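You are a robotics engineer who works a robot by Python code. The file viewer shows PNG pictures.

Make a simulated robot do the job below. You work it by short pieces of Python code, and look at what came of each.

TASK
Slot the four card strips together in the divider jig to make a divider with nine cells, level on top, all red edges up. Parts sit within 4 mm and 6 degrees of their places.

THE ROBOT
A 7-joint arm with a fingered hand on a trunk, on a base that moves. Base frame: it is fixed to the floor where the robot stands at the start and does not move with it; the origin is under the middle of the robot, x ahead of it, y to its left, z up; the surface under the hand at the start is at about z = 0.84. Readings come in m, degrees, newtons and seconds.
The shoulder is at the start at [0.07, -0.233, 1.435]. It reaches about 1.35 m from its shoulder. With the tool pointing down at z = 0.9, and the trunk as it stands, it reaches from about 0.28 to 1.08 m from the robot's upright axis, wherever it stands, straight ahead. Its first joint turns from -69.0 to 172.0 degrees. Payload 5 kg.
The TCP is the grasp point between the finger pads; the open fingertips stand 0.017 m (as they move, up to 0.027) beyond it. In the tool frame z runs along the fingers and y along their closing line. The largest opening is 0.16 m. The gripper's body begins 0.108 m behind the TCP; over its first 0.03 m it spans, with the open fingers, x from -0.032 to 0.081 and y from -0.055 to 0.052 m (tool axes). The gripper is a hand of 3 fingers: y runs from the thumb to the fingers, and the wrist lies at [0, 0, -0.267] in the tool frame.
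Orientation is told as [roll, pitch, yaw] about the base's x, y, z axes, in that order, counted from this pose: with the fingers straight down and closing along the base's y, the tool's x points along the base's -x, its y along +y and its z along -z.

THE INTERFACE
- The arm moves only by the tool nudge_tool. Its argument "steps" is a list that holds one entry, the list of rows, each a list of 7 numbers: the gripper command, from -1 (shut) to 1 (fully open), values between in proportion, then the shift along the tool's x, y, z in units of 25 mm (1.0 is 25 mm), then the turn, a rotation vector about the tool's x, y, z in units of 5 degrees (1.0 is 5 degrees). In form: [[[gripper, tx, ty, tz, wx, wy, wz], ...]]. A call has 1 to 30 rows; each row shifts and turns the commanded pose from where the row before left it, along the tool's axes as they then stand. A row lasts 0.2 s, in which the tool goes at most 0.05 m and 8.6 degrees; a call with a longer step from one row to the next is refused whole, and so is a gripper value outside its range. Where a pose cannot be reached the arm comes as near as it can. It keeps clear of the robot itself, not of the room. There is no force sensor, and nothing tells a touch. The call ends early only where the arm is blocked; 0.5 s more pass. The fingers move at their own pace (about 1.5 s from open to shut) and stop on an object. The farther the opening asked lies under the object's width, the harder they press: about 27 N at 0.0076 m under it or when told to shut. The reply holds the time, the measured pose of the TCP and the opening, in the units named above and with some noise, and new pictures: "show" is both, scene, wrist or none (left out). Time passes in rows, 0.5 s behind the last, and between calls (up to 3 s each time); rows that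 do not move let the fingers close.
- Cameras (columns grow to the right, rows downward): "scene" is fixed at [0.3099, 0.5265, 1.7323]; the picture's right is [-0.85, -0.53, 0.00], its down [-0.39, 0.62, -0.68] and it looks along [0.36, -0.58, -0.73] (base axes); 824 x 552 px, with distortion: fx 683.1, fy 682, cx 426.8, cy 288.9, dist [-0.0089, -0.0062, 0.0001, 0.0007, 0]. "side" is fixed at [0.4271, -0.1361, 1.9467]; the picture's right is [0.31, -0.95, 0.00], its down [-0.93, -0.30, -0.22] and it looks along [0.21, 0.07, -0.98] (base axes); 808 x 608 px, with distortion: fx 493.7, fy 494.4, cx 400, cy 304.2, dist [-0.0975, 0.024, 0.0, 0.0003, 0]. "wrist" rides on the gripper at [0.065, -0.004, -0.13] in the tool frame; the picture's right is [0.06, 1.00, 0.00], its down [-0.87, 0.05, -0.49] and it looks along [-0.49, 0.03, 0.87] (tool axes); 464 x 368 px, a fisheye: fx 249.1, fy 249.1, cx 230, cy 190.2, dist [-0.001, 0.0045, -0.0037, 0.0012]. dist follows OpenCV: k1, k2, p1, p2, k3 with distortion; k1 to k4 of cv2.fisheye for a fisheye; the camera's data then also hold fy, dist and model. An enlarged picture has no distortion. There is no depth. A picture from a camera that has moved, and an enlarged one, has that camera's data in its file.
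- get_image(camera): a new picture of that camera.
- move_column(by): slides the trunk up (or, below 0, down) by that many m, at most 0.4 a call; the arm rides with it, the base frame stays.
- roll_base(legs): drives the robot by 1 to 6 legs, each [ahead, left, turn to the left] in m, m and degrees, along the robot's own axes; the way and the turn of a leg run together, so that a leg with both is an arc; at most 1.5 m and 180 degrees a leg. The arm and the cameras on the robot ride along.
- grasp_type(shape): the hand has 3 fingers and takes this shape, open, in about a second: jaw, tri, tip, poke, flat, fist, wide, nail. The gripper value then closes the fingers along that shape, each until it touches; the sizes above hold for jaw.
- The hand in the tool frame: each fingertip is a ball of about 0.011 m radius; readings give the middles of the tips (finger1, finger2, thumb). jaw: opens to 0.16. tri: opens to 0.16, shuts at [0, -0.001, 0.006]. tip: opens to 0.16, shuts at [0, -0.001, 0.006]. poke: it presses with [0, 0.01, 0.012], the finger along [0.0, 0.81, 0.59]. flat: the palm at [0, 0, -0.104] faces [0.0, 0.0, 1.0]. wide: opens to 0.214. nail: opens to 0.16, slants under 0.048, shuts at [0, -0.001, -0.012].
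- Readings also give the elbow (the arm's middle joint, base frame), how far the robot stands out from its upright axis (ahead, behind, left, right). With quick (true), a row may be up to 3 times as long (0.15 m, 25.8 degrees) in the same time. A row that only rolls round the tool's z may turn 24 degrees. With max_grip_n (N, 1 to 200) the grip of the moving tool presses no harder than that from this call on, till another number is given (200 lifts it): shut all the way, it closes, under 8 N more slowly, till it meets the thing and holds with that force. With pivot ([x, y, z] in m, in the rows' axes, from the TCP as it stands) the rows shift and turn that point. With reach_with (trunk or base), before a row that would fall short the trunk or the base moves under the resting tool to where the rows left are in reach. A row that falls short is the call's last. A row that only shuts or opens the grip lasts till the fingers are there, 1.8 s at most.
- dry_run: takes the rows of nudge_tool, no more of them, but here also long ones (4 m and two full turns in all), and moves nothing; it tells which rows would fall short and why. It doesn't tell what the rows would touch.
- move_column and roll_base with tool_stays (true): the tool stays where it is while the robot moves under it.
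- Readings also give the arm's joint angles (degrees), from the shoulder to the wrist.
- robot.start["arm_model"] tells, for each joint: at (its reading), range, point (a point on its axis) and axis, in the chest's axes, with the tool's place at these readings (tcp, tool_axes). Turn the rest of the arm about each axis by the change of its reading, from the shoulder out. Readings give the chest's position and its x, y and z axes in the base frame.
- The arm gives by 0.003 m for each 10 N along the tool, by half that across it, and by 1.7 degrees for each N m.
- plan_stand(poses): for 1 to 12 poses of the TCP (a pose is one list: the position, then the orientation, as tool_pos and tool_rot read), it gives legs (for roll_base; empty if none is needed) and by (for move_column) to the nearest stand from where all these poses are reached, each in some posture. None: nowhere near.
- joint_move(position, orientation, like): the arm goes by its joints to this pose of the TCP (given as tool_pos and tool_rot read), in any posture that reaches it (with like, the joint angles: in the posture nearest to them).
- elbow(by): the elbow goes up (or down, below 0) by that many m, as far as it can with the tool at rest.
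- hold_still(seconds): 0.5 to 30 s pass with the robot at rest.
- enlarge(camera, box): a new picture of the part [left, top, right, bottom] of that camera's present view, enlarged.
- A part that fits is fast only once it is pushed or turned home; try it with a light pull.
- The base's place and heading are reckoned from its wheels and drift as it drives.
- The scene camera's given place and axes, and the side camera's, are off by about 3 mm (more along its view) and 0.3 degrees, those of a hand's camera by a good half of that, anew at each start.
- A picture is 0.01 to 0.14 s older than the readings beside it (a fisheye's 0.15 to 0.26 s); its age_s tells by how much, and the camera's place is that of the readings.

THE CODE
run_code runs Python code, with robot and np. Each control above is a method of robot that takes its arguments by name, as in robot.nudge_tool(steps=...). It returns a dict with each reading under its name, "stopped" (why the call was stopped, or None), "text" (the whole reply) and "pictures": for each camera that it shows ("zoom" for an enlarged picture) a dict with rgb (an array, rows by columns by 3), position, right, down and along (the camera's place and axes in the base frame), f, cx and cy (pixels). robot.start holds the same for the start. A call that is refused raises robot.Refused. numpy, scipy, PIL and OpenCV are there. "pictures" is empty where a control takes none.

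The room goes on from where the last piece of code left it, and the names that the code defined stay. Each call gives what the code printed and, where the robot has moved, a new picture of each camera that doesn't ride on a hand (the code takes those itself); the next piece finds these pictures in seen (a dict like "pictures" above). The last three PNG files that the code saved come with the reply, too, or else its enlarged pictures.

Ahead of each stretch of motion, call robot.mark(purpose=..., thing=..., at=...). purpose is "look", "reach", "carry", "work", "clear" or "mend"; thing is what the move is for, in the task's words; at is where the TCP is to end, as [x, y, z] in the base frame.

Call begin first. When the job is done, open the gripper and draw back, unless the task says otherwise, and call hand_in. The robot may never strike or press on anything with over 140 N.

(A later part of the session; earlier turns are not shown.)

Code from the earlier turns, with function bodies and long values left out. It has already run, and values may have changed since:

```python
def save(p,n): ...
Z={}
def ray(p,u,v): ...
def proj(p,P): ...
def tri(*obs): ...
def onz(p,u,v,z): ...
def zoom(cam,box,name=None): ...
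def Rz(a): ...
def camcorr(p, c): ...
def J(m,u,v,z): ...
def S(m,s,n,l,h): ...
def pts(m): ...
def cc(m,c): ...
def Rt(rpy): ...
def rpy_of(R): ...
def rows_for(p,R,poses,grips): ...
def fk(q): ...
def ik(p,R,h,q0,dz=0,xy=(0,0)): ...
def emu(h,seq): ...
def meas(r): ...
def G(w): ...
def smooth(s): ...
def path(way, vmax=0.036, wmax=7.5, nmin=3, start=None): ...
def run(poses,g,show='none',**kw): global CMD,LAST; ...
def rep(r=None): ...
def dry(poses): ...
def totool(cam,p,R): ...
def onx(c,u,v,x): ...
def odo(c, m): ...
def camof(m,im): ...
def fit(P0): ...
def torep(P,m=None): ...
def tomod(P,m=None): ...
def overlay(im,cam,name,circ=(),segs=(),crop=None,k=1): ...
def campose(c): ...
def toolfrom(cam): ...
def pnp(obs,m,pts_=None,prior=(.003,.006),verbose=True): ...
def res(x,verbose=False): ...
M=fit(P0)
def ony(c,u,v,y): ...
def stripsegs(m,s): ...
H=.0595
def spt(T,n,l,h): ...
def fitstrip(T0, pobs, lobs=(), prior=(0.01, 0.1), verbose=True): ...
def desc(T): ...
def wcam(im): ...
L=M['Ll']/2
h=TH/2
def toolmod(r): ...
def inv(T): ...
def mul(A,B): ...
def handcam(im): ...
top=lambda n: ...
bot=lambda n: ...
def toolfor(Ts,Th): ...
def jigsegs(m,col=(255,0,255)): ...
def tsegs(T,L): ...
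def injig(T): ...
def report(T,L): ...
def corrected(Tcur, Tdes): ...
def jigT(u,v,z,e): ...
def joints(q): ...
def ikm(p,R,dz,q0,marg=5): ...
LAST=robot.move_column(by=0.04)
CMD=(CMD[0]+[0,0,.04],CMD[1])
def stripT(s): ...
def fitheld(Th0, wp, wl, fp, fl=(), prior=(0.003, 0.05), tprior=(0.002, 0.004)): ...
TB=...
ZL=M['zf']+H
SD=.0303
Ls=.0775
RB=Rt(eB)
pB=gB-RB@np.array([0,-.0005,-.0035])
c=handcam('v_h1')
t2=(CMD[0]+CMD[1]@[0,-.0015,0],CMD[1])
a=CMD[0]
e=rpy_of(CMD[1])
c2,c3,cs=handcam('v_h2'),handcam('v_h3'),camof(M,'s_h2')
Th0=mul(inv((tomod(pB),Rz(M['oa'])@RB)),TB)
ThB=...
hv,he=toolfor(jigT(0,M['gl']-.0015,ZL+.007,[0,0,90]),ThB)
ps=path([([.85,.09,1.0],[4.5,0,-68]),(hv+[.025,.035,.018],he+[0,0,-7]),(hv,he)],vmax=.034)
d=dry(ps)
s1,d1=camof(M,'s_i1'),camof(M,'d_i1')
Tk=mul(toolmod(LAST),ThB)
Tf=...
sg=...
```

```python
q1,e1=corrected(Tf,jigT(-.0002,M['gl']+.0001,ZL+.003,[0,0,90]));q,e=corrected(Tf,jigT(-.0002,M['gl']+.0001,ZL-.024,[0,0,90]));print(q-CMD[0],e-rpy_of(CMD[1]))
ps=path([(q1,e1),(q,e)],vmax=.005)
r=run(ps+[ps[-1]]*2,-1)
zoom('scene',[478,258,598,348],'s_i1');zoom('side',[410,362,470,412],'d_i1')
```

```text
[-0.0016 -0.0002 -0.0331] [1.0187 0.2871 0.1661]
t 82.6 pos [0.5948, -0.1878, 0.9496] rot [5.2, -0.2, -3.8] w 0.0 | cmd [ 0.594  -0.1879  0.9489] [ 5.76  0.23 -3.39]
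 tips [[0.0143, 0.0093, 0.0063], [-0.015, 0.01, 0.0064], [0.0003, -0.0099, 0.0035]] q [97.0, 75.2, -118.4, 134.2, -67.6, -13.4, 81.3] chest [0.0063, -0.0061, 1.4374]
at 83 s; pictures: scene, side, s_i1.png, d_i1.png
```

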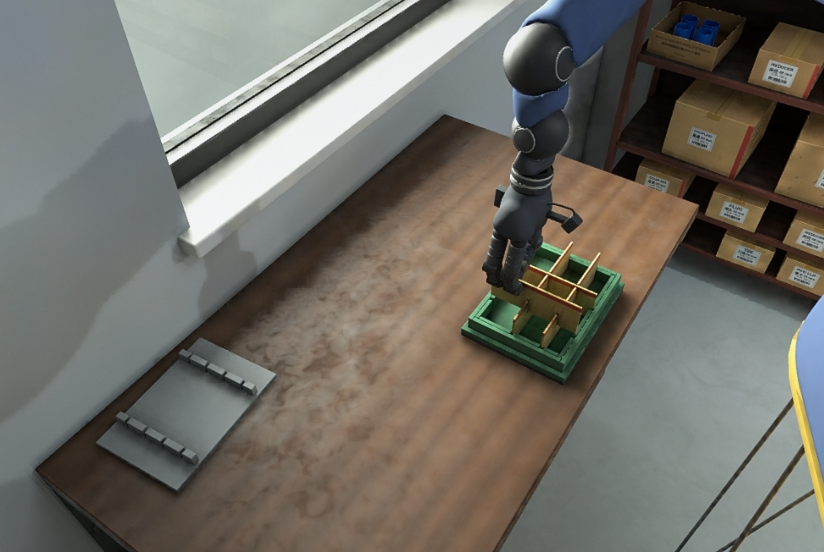

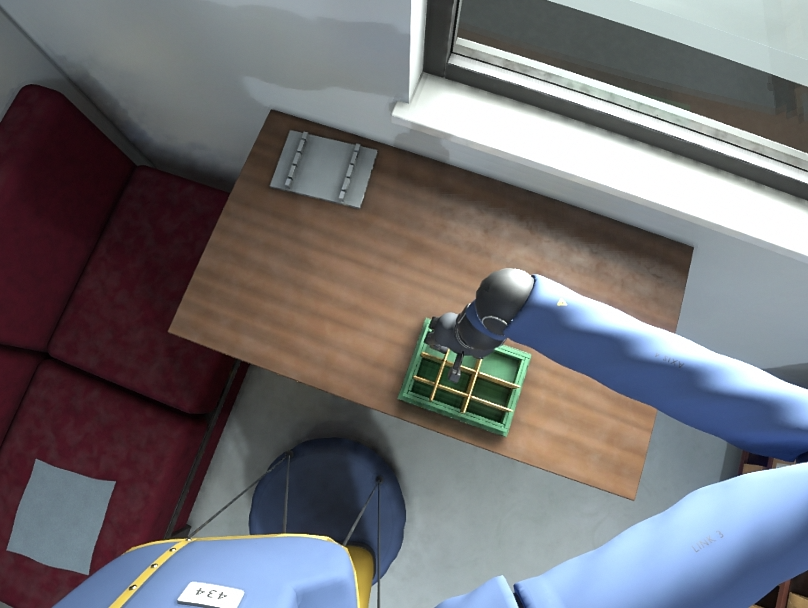

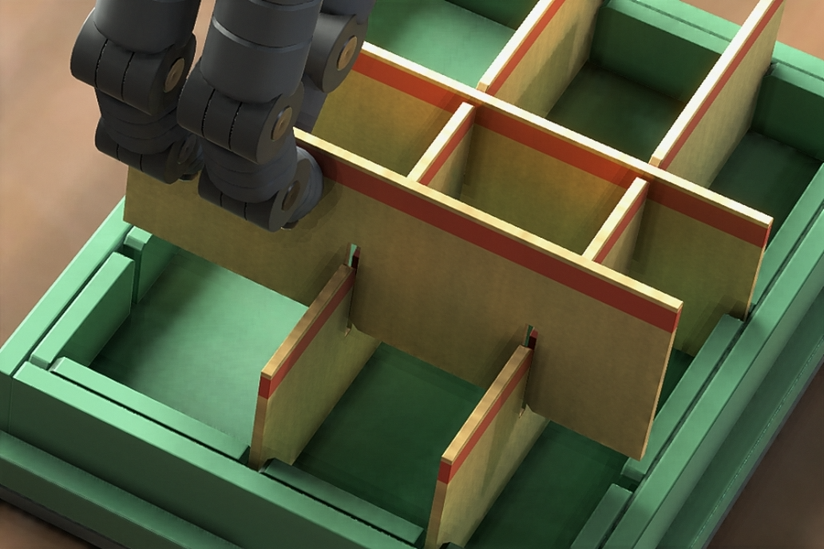

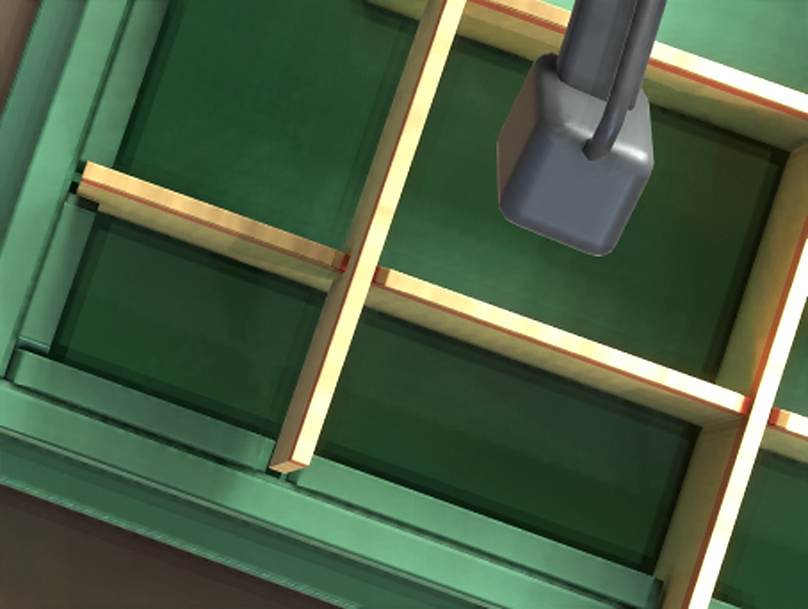

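```python
Tf=fitstrip(jigT(0,M['gl'],ZL-.024,[0,0,90]),[(s1,(-h,Ls,H),683,302),(s1,(h,Ls,H),679,310),(s1,(h,Ls,0),640,461),(s1,(h,-Ls,0),122,219),(s1,(h,-M['gf'],SD),354.5,244),(s1,(h,-M['gn'],SD),531,325),
 (d1,(h,Ls,H),291,459),(d1,(-h,Ls,H),308,465),(d1,(h,Ls,0),270,467)],[(s1,*top(-h),295,127),(d1,*top(-h),466,3),(d1,*bot(h),360,215)],prior=(.005,.01))
report(Tf,Ls)
sg=jigsegs(M)+tsegs(Tf,Ls)+[(spt(Tf,n,-.03,z),spt(Tf,n,.06,z)) for n,z in((h,0),(-h,H))]
overlay(Z['s_i1']['rgb'],s1,'ov1.png',[],sg,crop=(90,110,720,520),k=2)
overlay(Z['d_i1']['rgb'],d1,'ov2.png',[],sg,crop=(220,300,420,520),k=4)
```

```text
res [ 0.   0.1 -0.7 -0.3 -0.2 -0.4  1.6 -0.5 -0.3  0.3  1.   1.2  0.1 -0.2
  0.4  0.   0.5  0.2  0.2 -0.3 -2. ] 
sd [0.0002 0.0003 0.0003 0.0032 0.0042 0.003 ]
jig frame (array([-0.    ,  0.0576,  0.895 ]), array([-0.3 ,  0.  , 89.73]))
 end 1 bottom [-77.5251  58.0172 894.5781] top [-77.8343  58.0229 954.0773]
 end -1 bottom [ 77.4711  57.2737 895.3838] top [ 77.1618  57.2794 954.883 ]
 grooves u -41.79257437351711 10.201944263009404 v 57.61227155624616 -14.10249773553671 inner half 78.3292564680233 108.14372194880953 zt 883.5047054007721 zf 859.7539876578484
at 83 s; pictures: ov1.png, ov2.png
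```

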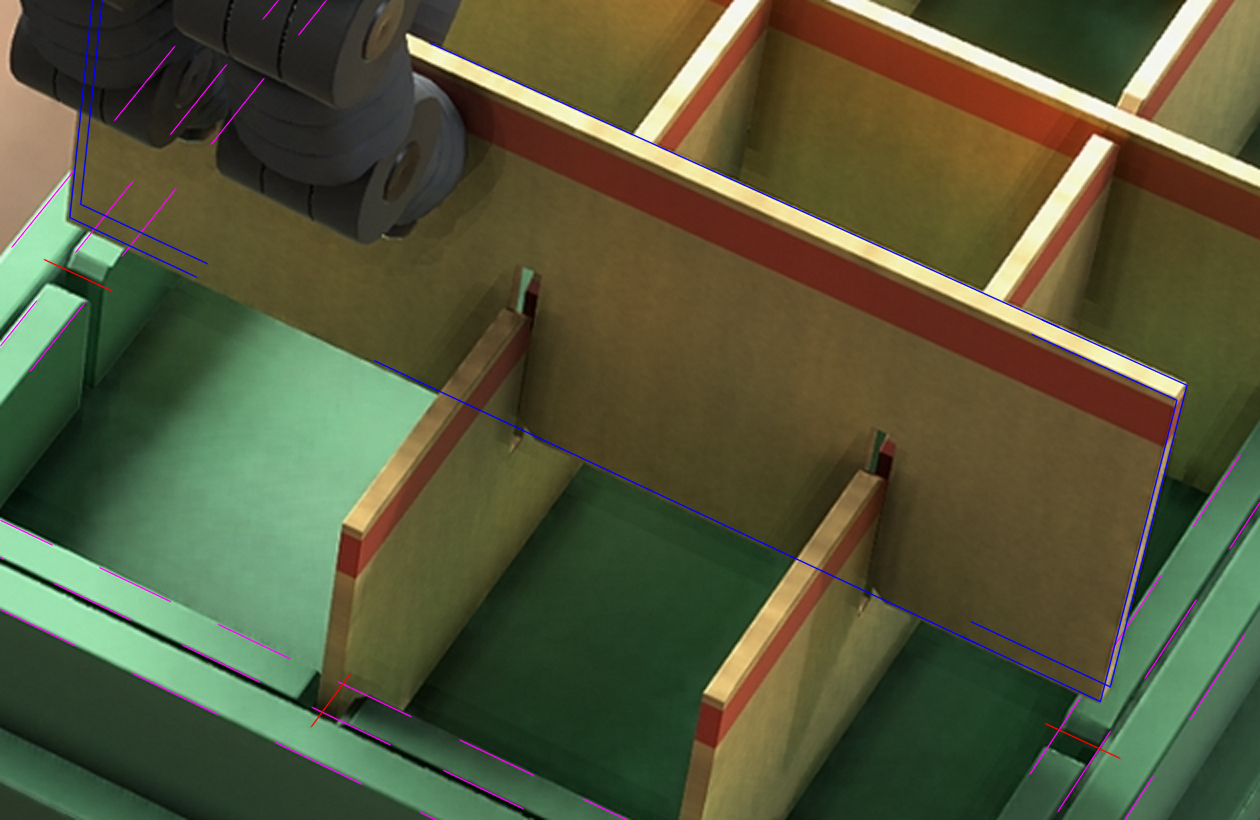

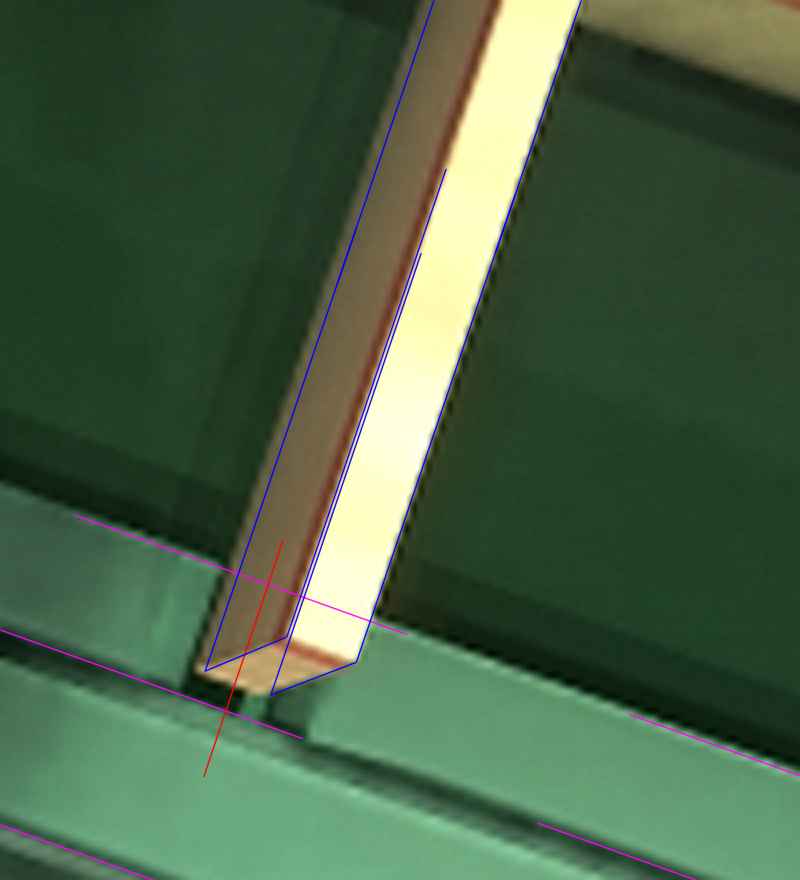

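```python
q1,e1=corrected(Tf,jigT(0,M['gl']-.0001,.892,[-.05,0,90]));q,e=corrected(Tf,jigT(0,M['gl']-.0001,M['zt']-.005,[-.05,0,90]));print(q-CMD[0],e-rpy_of(CMD[1]))
ps=path([(q1,e1),(q,e)],vmax=.003)
r=run(ps+[ps[-1]],-1)
zoom('scene',[478,258,598,348],'s_i1');zoom('side',[410,362,470,412],'d_i1')
sg=tsegs(jigT(0,M['gl'],M['zt']-.005,[0,0,90]),Ls)
overlay(Z['s_i1']['rgb'],s1,'ov1.png',[],sg,crop=(90,110,720,540),k=2)
overlay(Z['d_i1']['rgb'],d1,'ov2.png',[],sg,crop=(220,370,420,520),k=4)
```

```text
[ 0.0003  0.0001 -0.0167] [-0.0037  0.2478  0.2748]
t 84.5 pos [0.5925, -0.1889, 0.9345] rot [5.5, 0.1, -3.2] w 0.0 | cmd [ 0.5943 -0.1878  0.9323] [ 5.75  0.48 -3.12]
 tips [[0.0143, 0.0093, 0.0063], [-0.015, 0.01, 0.0064], [0.0003, -0.0099, 0.0035]] q [95.1, 74.9, -118.7, 133.0, -65.8, -14.2, 79.5] chest [0.0062, -0.0062, 1.4374]
at 85 s; pictures: scene, side, d_i1.png, ov1.png, ov2.png
```

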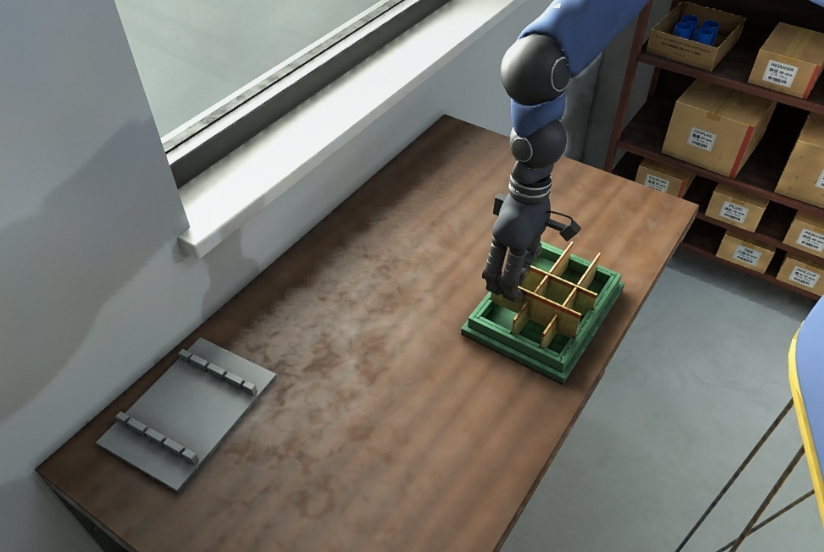

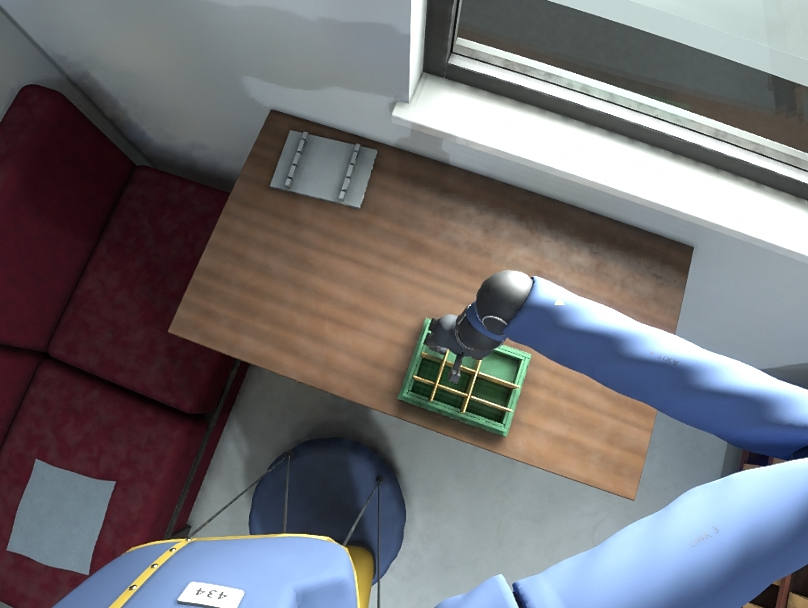

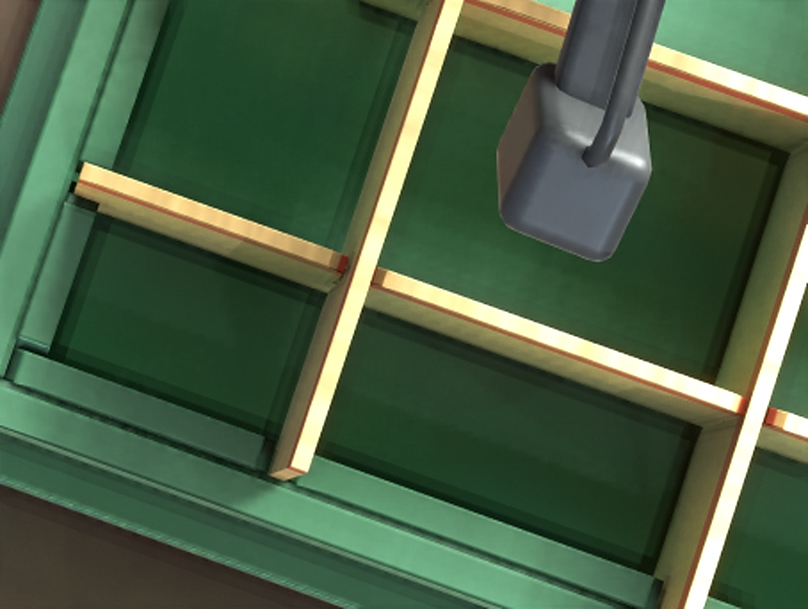

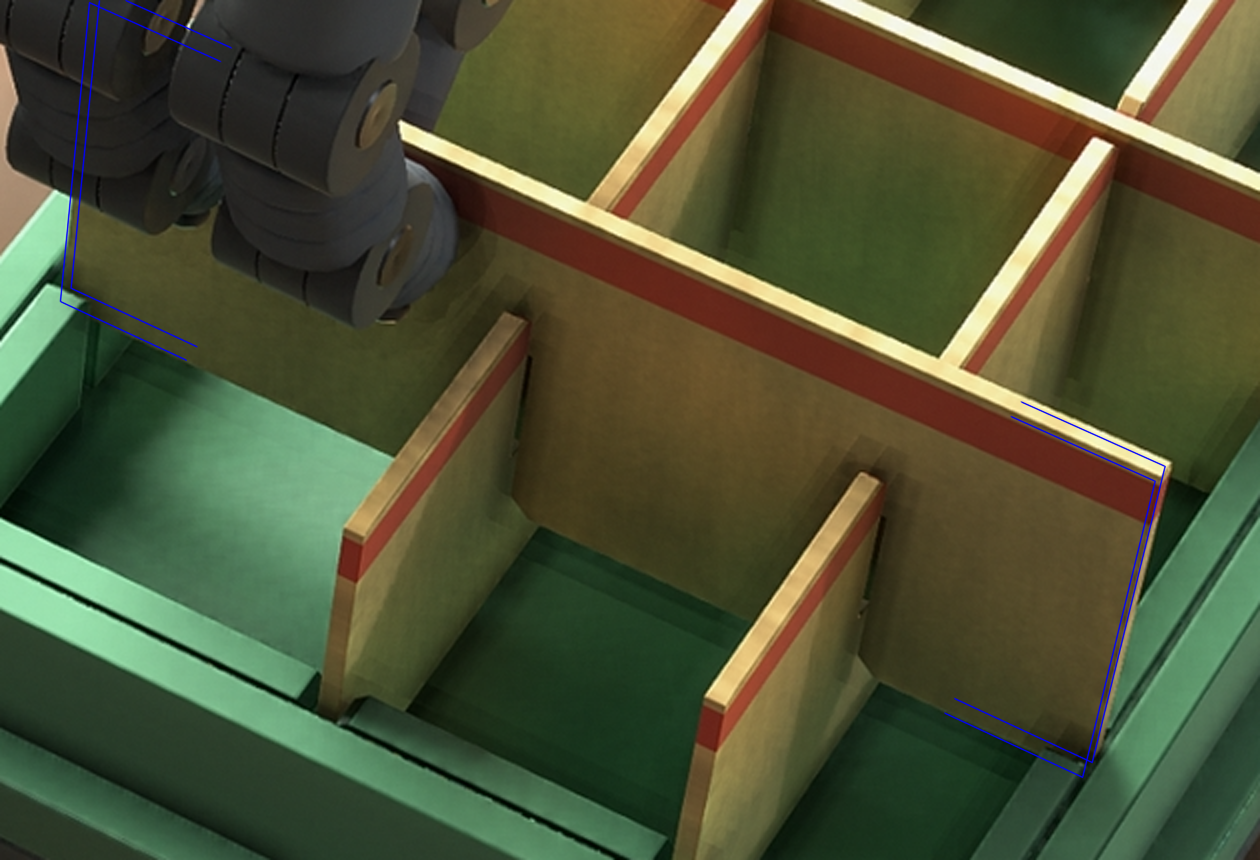

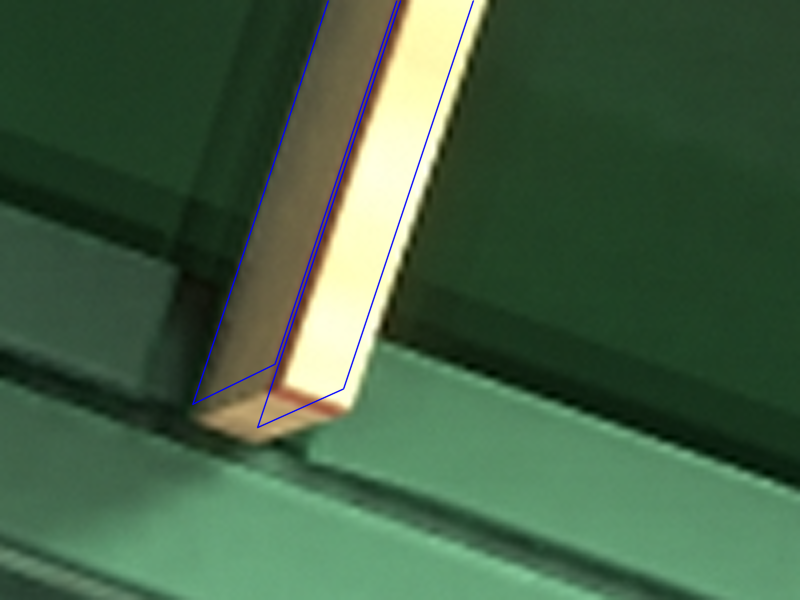

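```python
Tf=fitstrip(jigT(0,M['gl'],M['zt']-.005,[0,0,90]),[(s1,(-h,Ls,H),676,341.5),(s1,(h,Ls,H),672,349.5),(d1,(h,Ls,H),290,467),(d1,(-h,Ls,H),307.5,472.5)],
 [(s1,*top(-h),290,170.5),(d1,*top(-h),464,3),(d1,*bot(h),295,395),(s1,*bot(h),200,300),(s1,*bot(h),285,338),(s1,*bot(h),535,453),(s1,*bot(h),600,482),(s1,(h,Ls,0),(h,Ls,H),637,482),(s1,(h,-Ls,0),(h,-Ls,H),124.5,220)],prior=(.005,.01))
report(Tf,Ls)
```

```text
res [ 0.   0.4 -0.6 -0.   0.6 -0.3  0.4  0.1 -0.1 -1.  -0.3  1.   0.2  0.1
 -0.5 -0.7 -0.8] 
sd [0.0003 0.0003 0.0004 0.0047 0.0042 0.0037]
jig frame (array([-0.0008,  0.0577,  0.8786]), array([-0.  , -0.38, 90.27]))
 end 1 bottom [-78.2647  57.294  878.5526] top [-78.2659  56.897  938.0513]
 end -1 bottom [ 76.7336  58.0265 878.5606] top [ 76.7324  57.6295 938.0593]
 grooves u -41.79257437351711 10.201944263009404 v 57.61227155624616 -14.10249773553671 inner half 78.3292564680233 108.14372194880953 zt 883.5047054007721 zf 859.7539876578484
at 85 s; pictures: none, as the robot has not moved
```

```python
q1,e1=corrected(Tf,jigT(-.0002,M['gl'],.875,[0,-.1,90.1]));q,e=corrected(Tf,jigT(-.0002,M['gl'],M['zf']-.0005,[0,-.1,90.1]));print(q-CMD[0],e-rpy_of(CMD[1]))
ps=path([(q1,e1),(q,e)],vmax=.004)
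r=run(ps+[ps[-1]],-1)
zoom('scene',[478,258,598,348],'s_i1')
sg=tsegs(jigT(0,M['gl'],M['zf'],[0,0,90]),Ls)
overlay(Z['s_i1']['rgb'],s1,'ov1.png',[],sg,crop=(90,110,720,540),k=2)
```

```text
[ 0.0006  0.0001 -0.0193] [-0.2822 -0.0073 -0.1731]
t 86.4 pos [0.5948, -0.189, 0.9157] rot [5.5, 0.1, -3.2] w 0.0 | cmd [ 0.5948 -0.1878  0.913 ] [ 5.47  0.47 -3.29]
 tips [[0.0143, 0.0093, 0.0063], [-0.015, 0.01, 0.0064], [-0.0006, -0.0094, 0.0035]] q [93.0, 74.3, -119.1, 131.7, -63.8, -15.6, 78.2] chest [0.0062, -0.0061, 1.4375]
at 86 s; pictures: scene, side, s_i1.png, ov1.png
```

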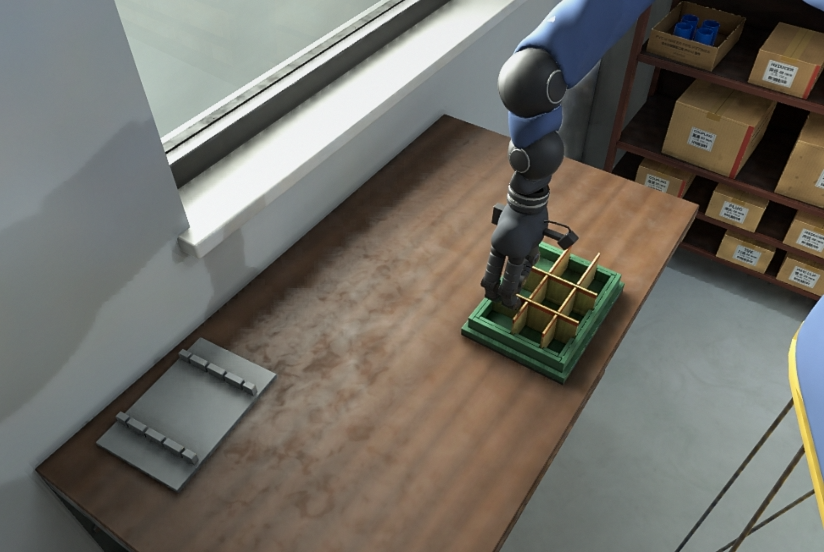

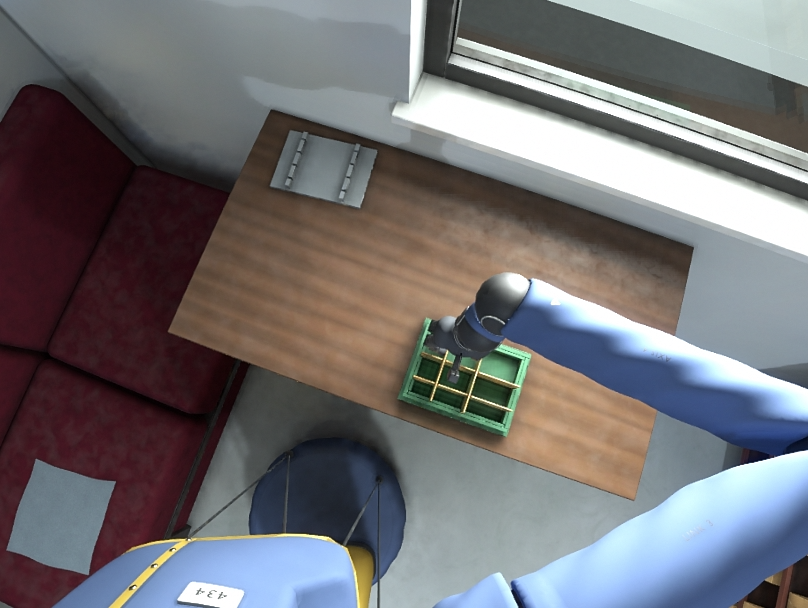

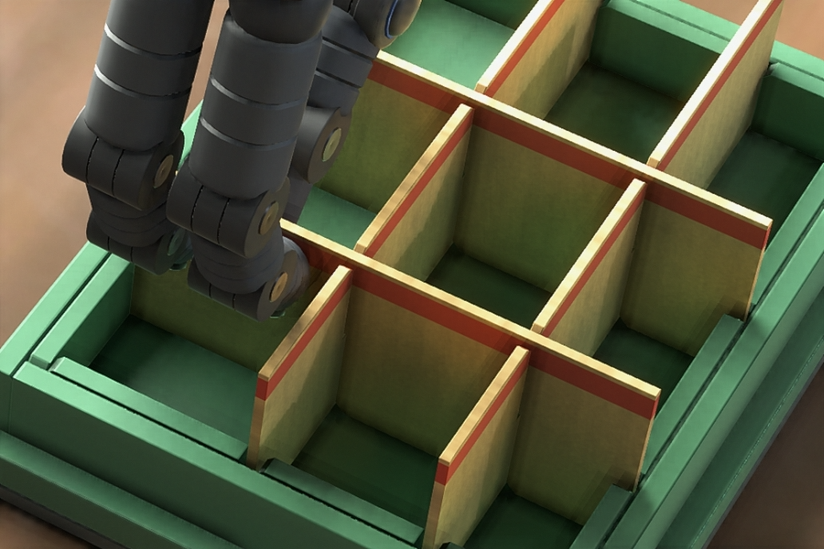

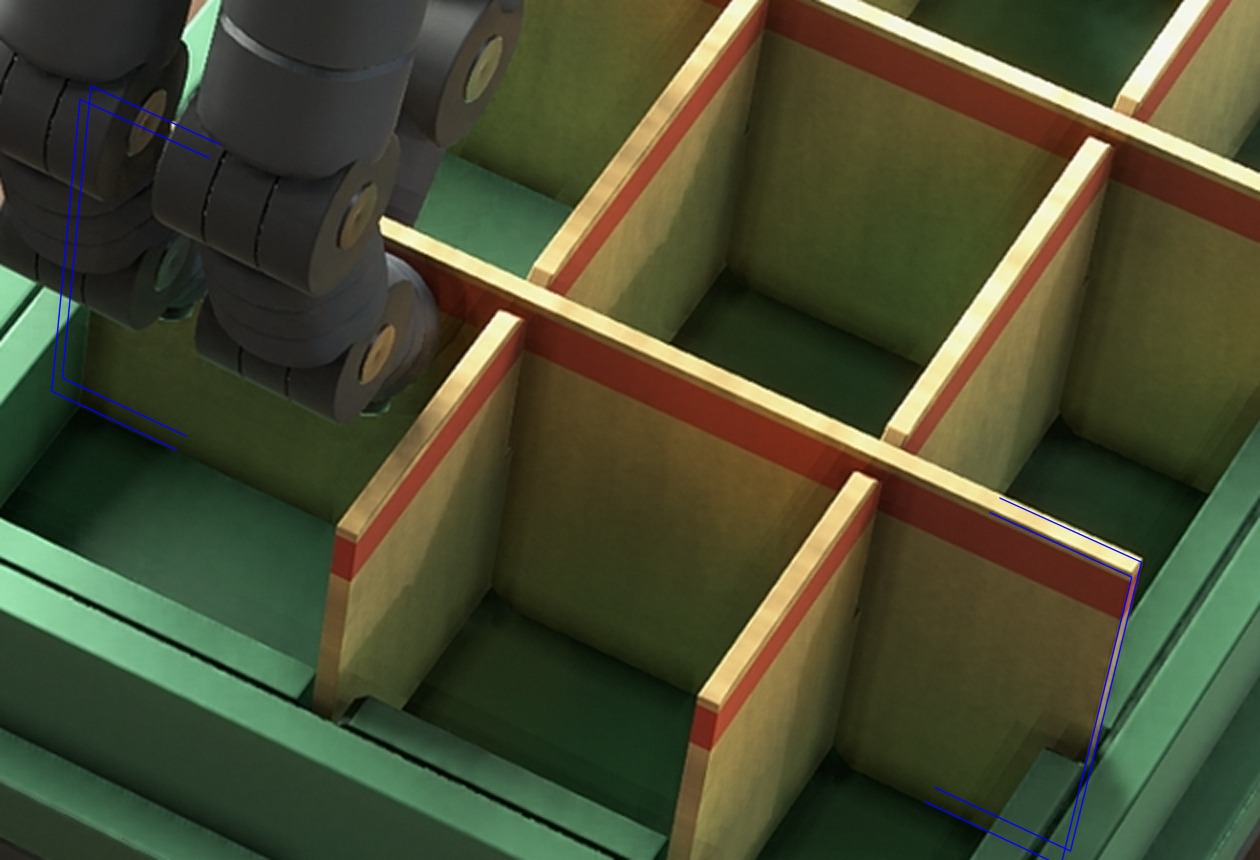

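```python
robot.mark(purpose='clear',thing='divider',at=[0.70,-0.13,1.07])
e=rpy_of(CMD[1]);ps0=path([(CMD[0]+[0,0,.045],e),([.70,-.13,1.07],[0,0,e[2]])],vmax=.022)
gs=[G(.012)]*2+[G(.012) if q[2]<.965 else 1 for q,Q in ps0]
print(dry(ps0))
r=run([CMD]*2+ps0+[ps0[-1]]*2,gs+[1,1])
zoom('scene',[480,232,620,362],'s_end');zoom('side',[392,312,540,440],'d_end')
```

```text
every row is in reach
fingertips at the last pose, as now bent (base frame): [[0.685, -0.119, 1.066], [0.715, -0.12, 1.066], [0.699, -0.138, 1.068]]
t 90.8 pos [0.6992, -0.1296, 1.0727] rot [0.0, -0.3, -3.3] w 0.1592 | cmd [ 0.7  -0.13  1.07] [ 0.    0.   -3.29]
 tips [[0.0147, 0.0913, 0.0062], [-0.0145, 0.0914, 0.0059], [0.0002, -0.092, 0.005]] q [113.8, 61.5, -121.1, 125.0, -75.8, 2.9, 86.5] chest [0.0074, -0.0051, 1.4377]
at 91 s; pictures: scene, side, s_end.png, d_end.png
```

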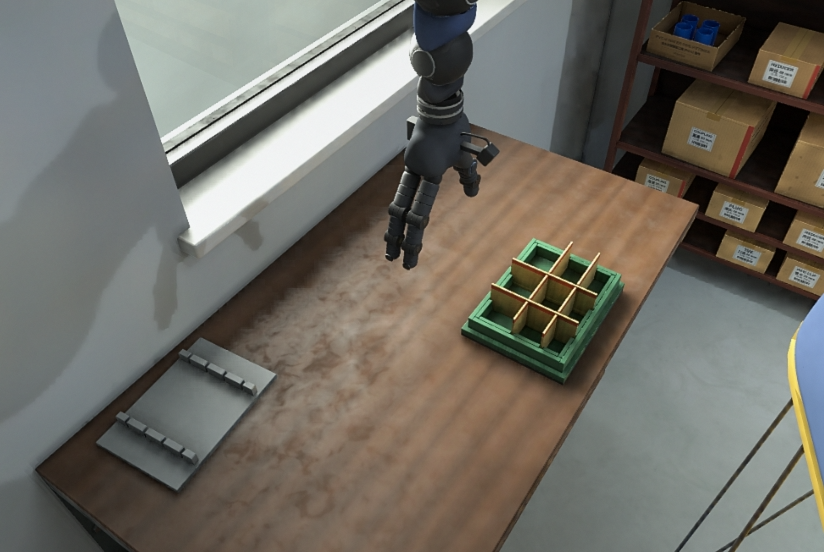

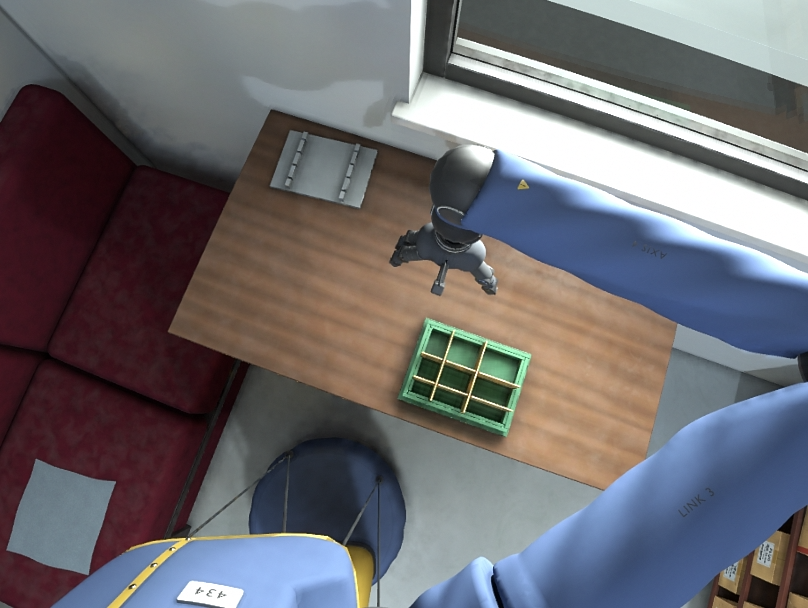

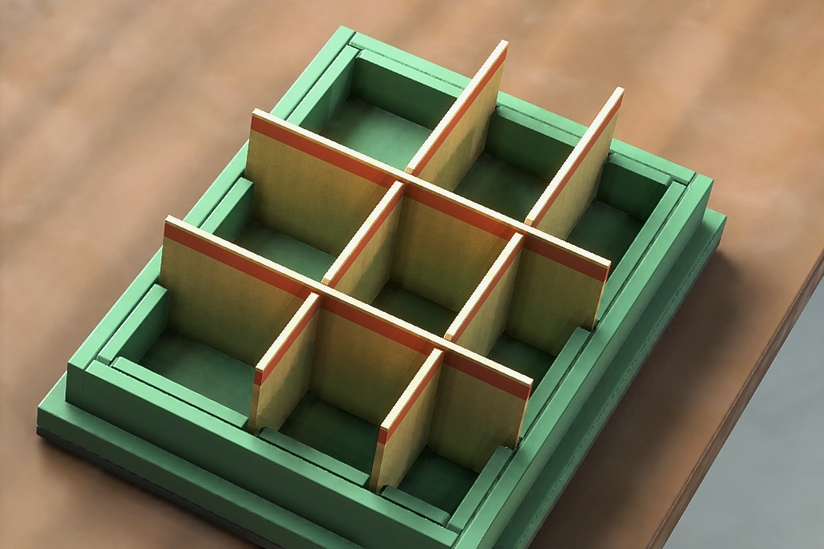

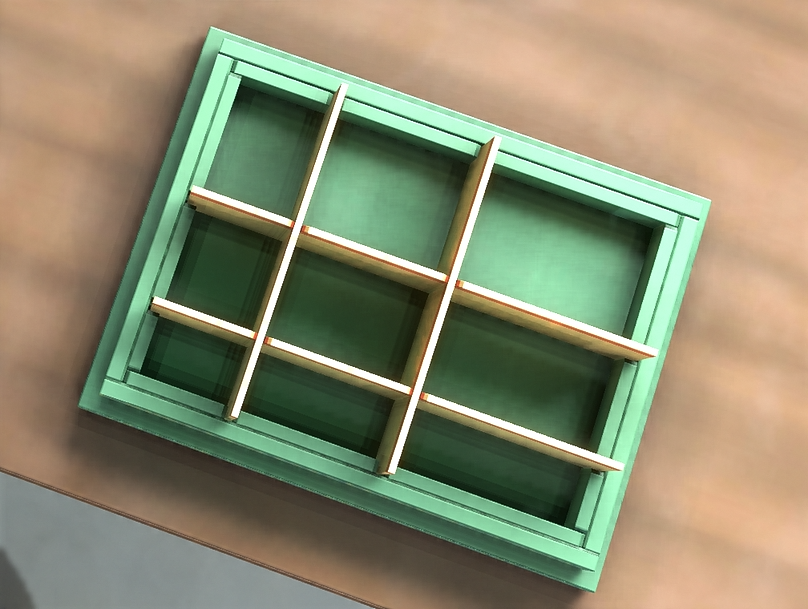

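```python
cs,cd=camof(M,'s_end'),camof(M,'d_end');Ji=inv((J(M,0,0,0),Rz(M['jyaw'])))
for n,a,b,w in [('A+',(259,369),(192,189.5),(M['gf'],L)),('A-',(505,41.5),(656,353),(M['gf'],-L)),('C+',(384,427),(154,300),(M['gn'],L)),('C-',(620.5,88),(623,466.5),(M['gn'],-L)),
 ('B far',(167,218.5),(344.5,85),(Ls,M['gl'])),('B near',(532,382),(235,417),(-Ls,M['gl'])),('D far',(254,111.5),(497.5,138),(Ls,M['gr'])),('D near',(609.5,264),(392,473),(-Ls,M['gr']))]:
    X,e=tri((cs,*a),(cd,*b));X=Ji[0]+Ji[1]@X;print(n,((X-[w[0],w[1],M['zf']+H])*1000).round(1),e)
print('jig corner',proj(cs,pts(M)['FR']),proj(cd,pts(M)['NL']))
```

```text
A+ [-0.1 -0.8 -0.2] [np.float64(0.3), np.float64(0.3)]
A- [-0.3  0.5  0.3] [np.float64(0.2), np.float64(0.2)]
C+ [ 0.3 -0.9  0. ] [np.float64(0.2), np.float64(0.2)]
C- [0.4 0.1 0.2] [np.float64(0.1), np.float64(0.1)]
B far [-0.1  0.2 -0.4] [np.float64(0.3), np.float64(0.3)]
B near [-0.1 -0.6 -0.1] [np.float64(0.0), np.float64(0.0)]
D far [-0.1  0.2 -0.3] [np.float64(0.4), np.float64(0.4)]
D near [ 0.2 -0.3 -0.3] [np.float64(0.0), np.float64(0.0)]
jig corner [[341.3799  25.6462]] [[ 99.7455 393.0894]]
at 91 s; pictures: none, as the robot has not moved
```

Request:
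hand_in()

```text
Handed in.
```

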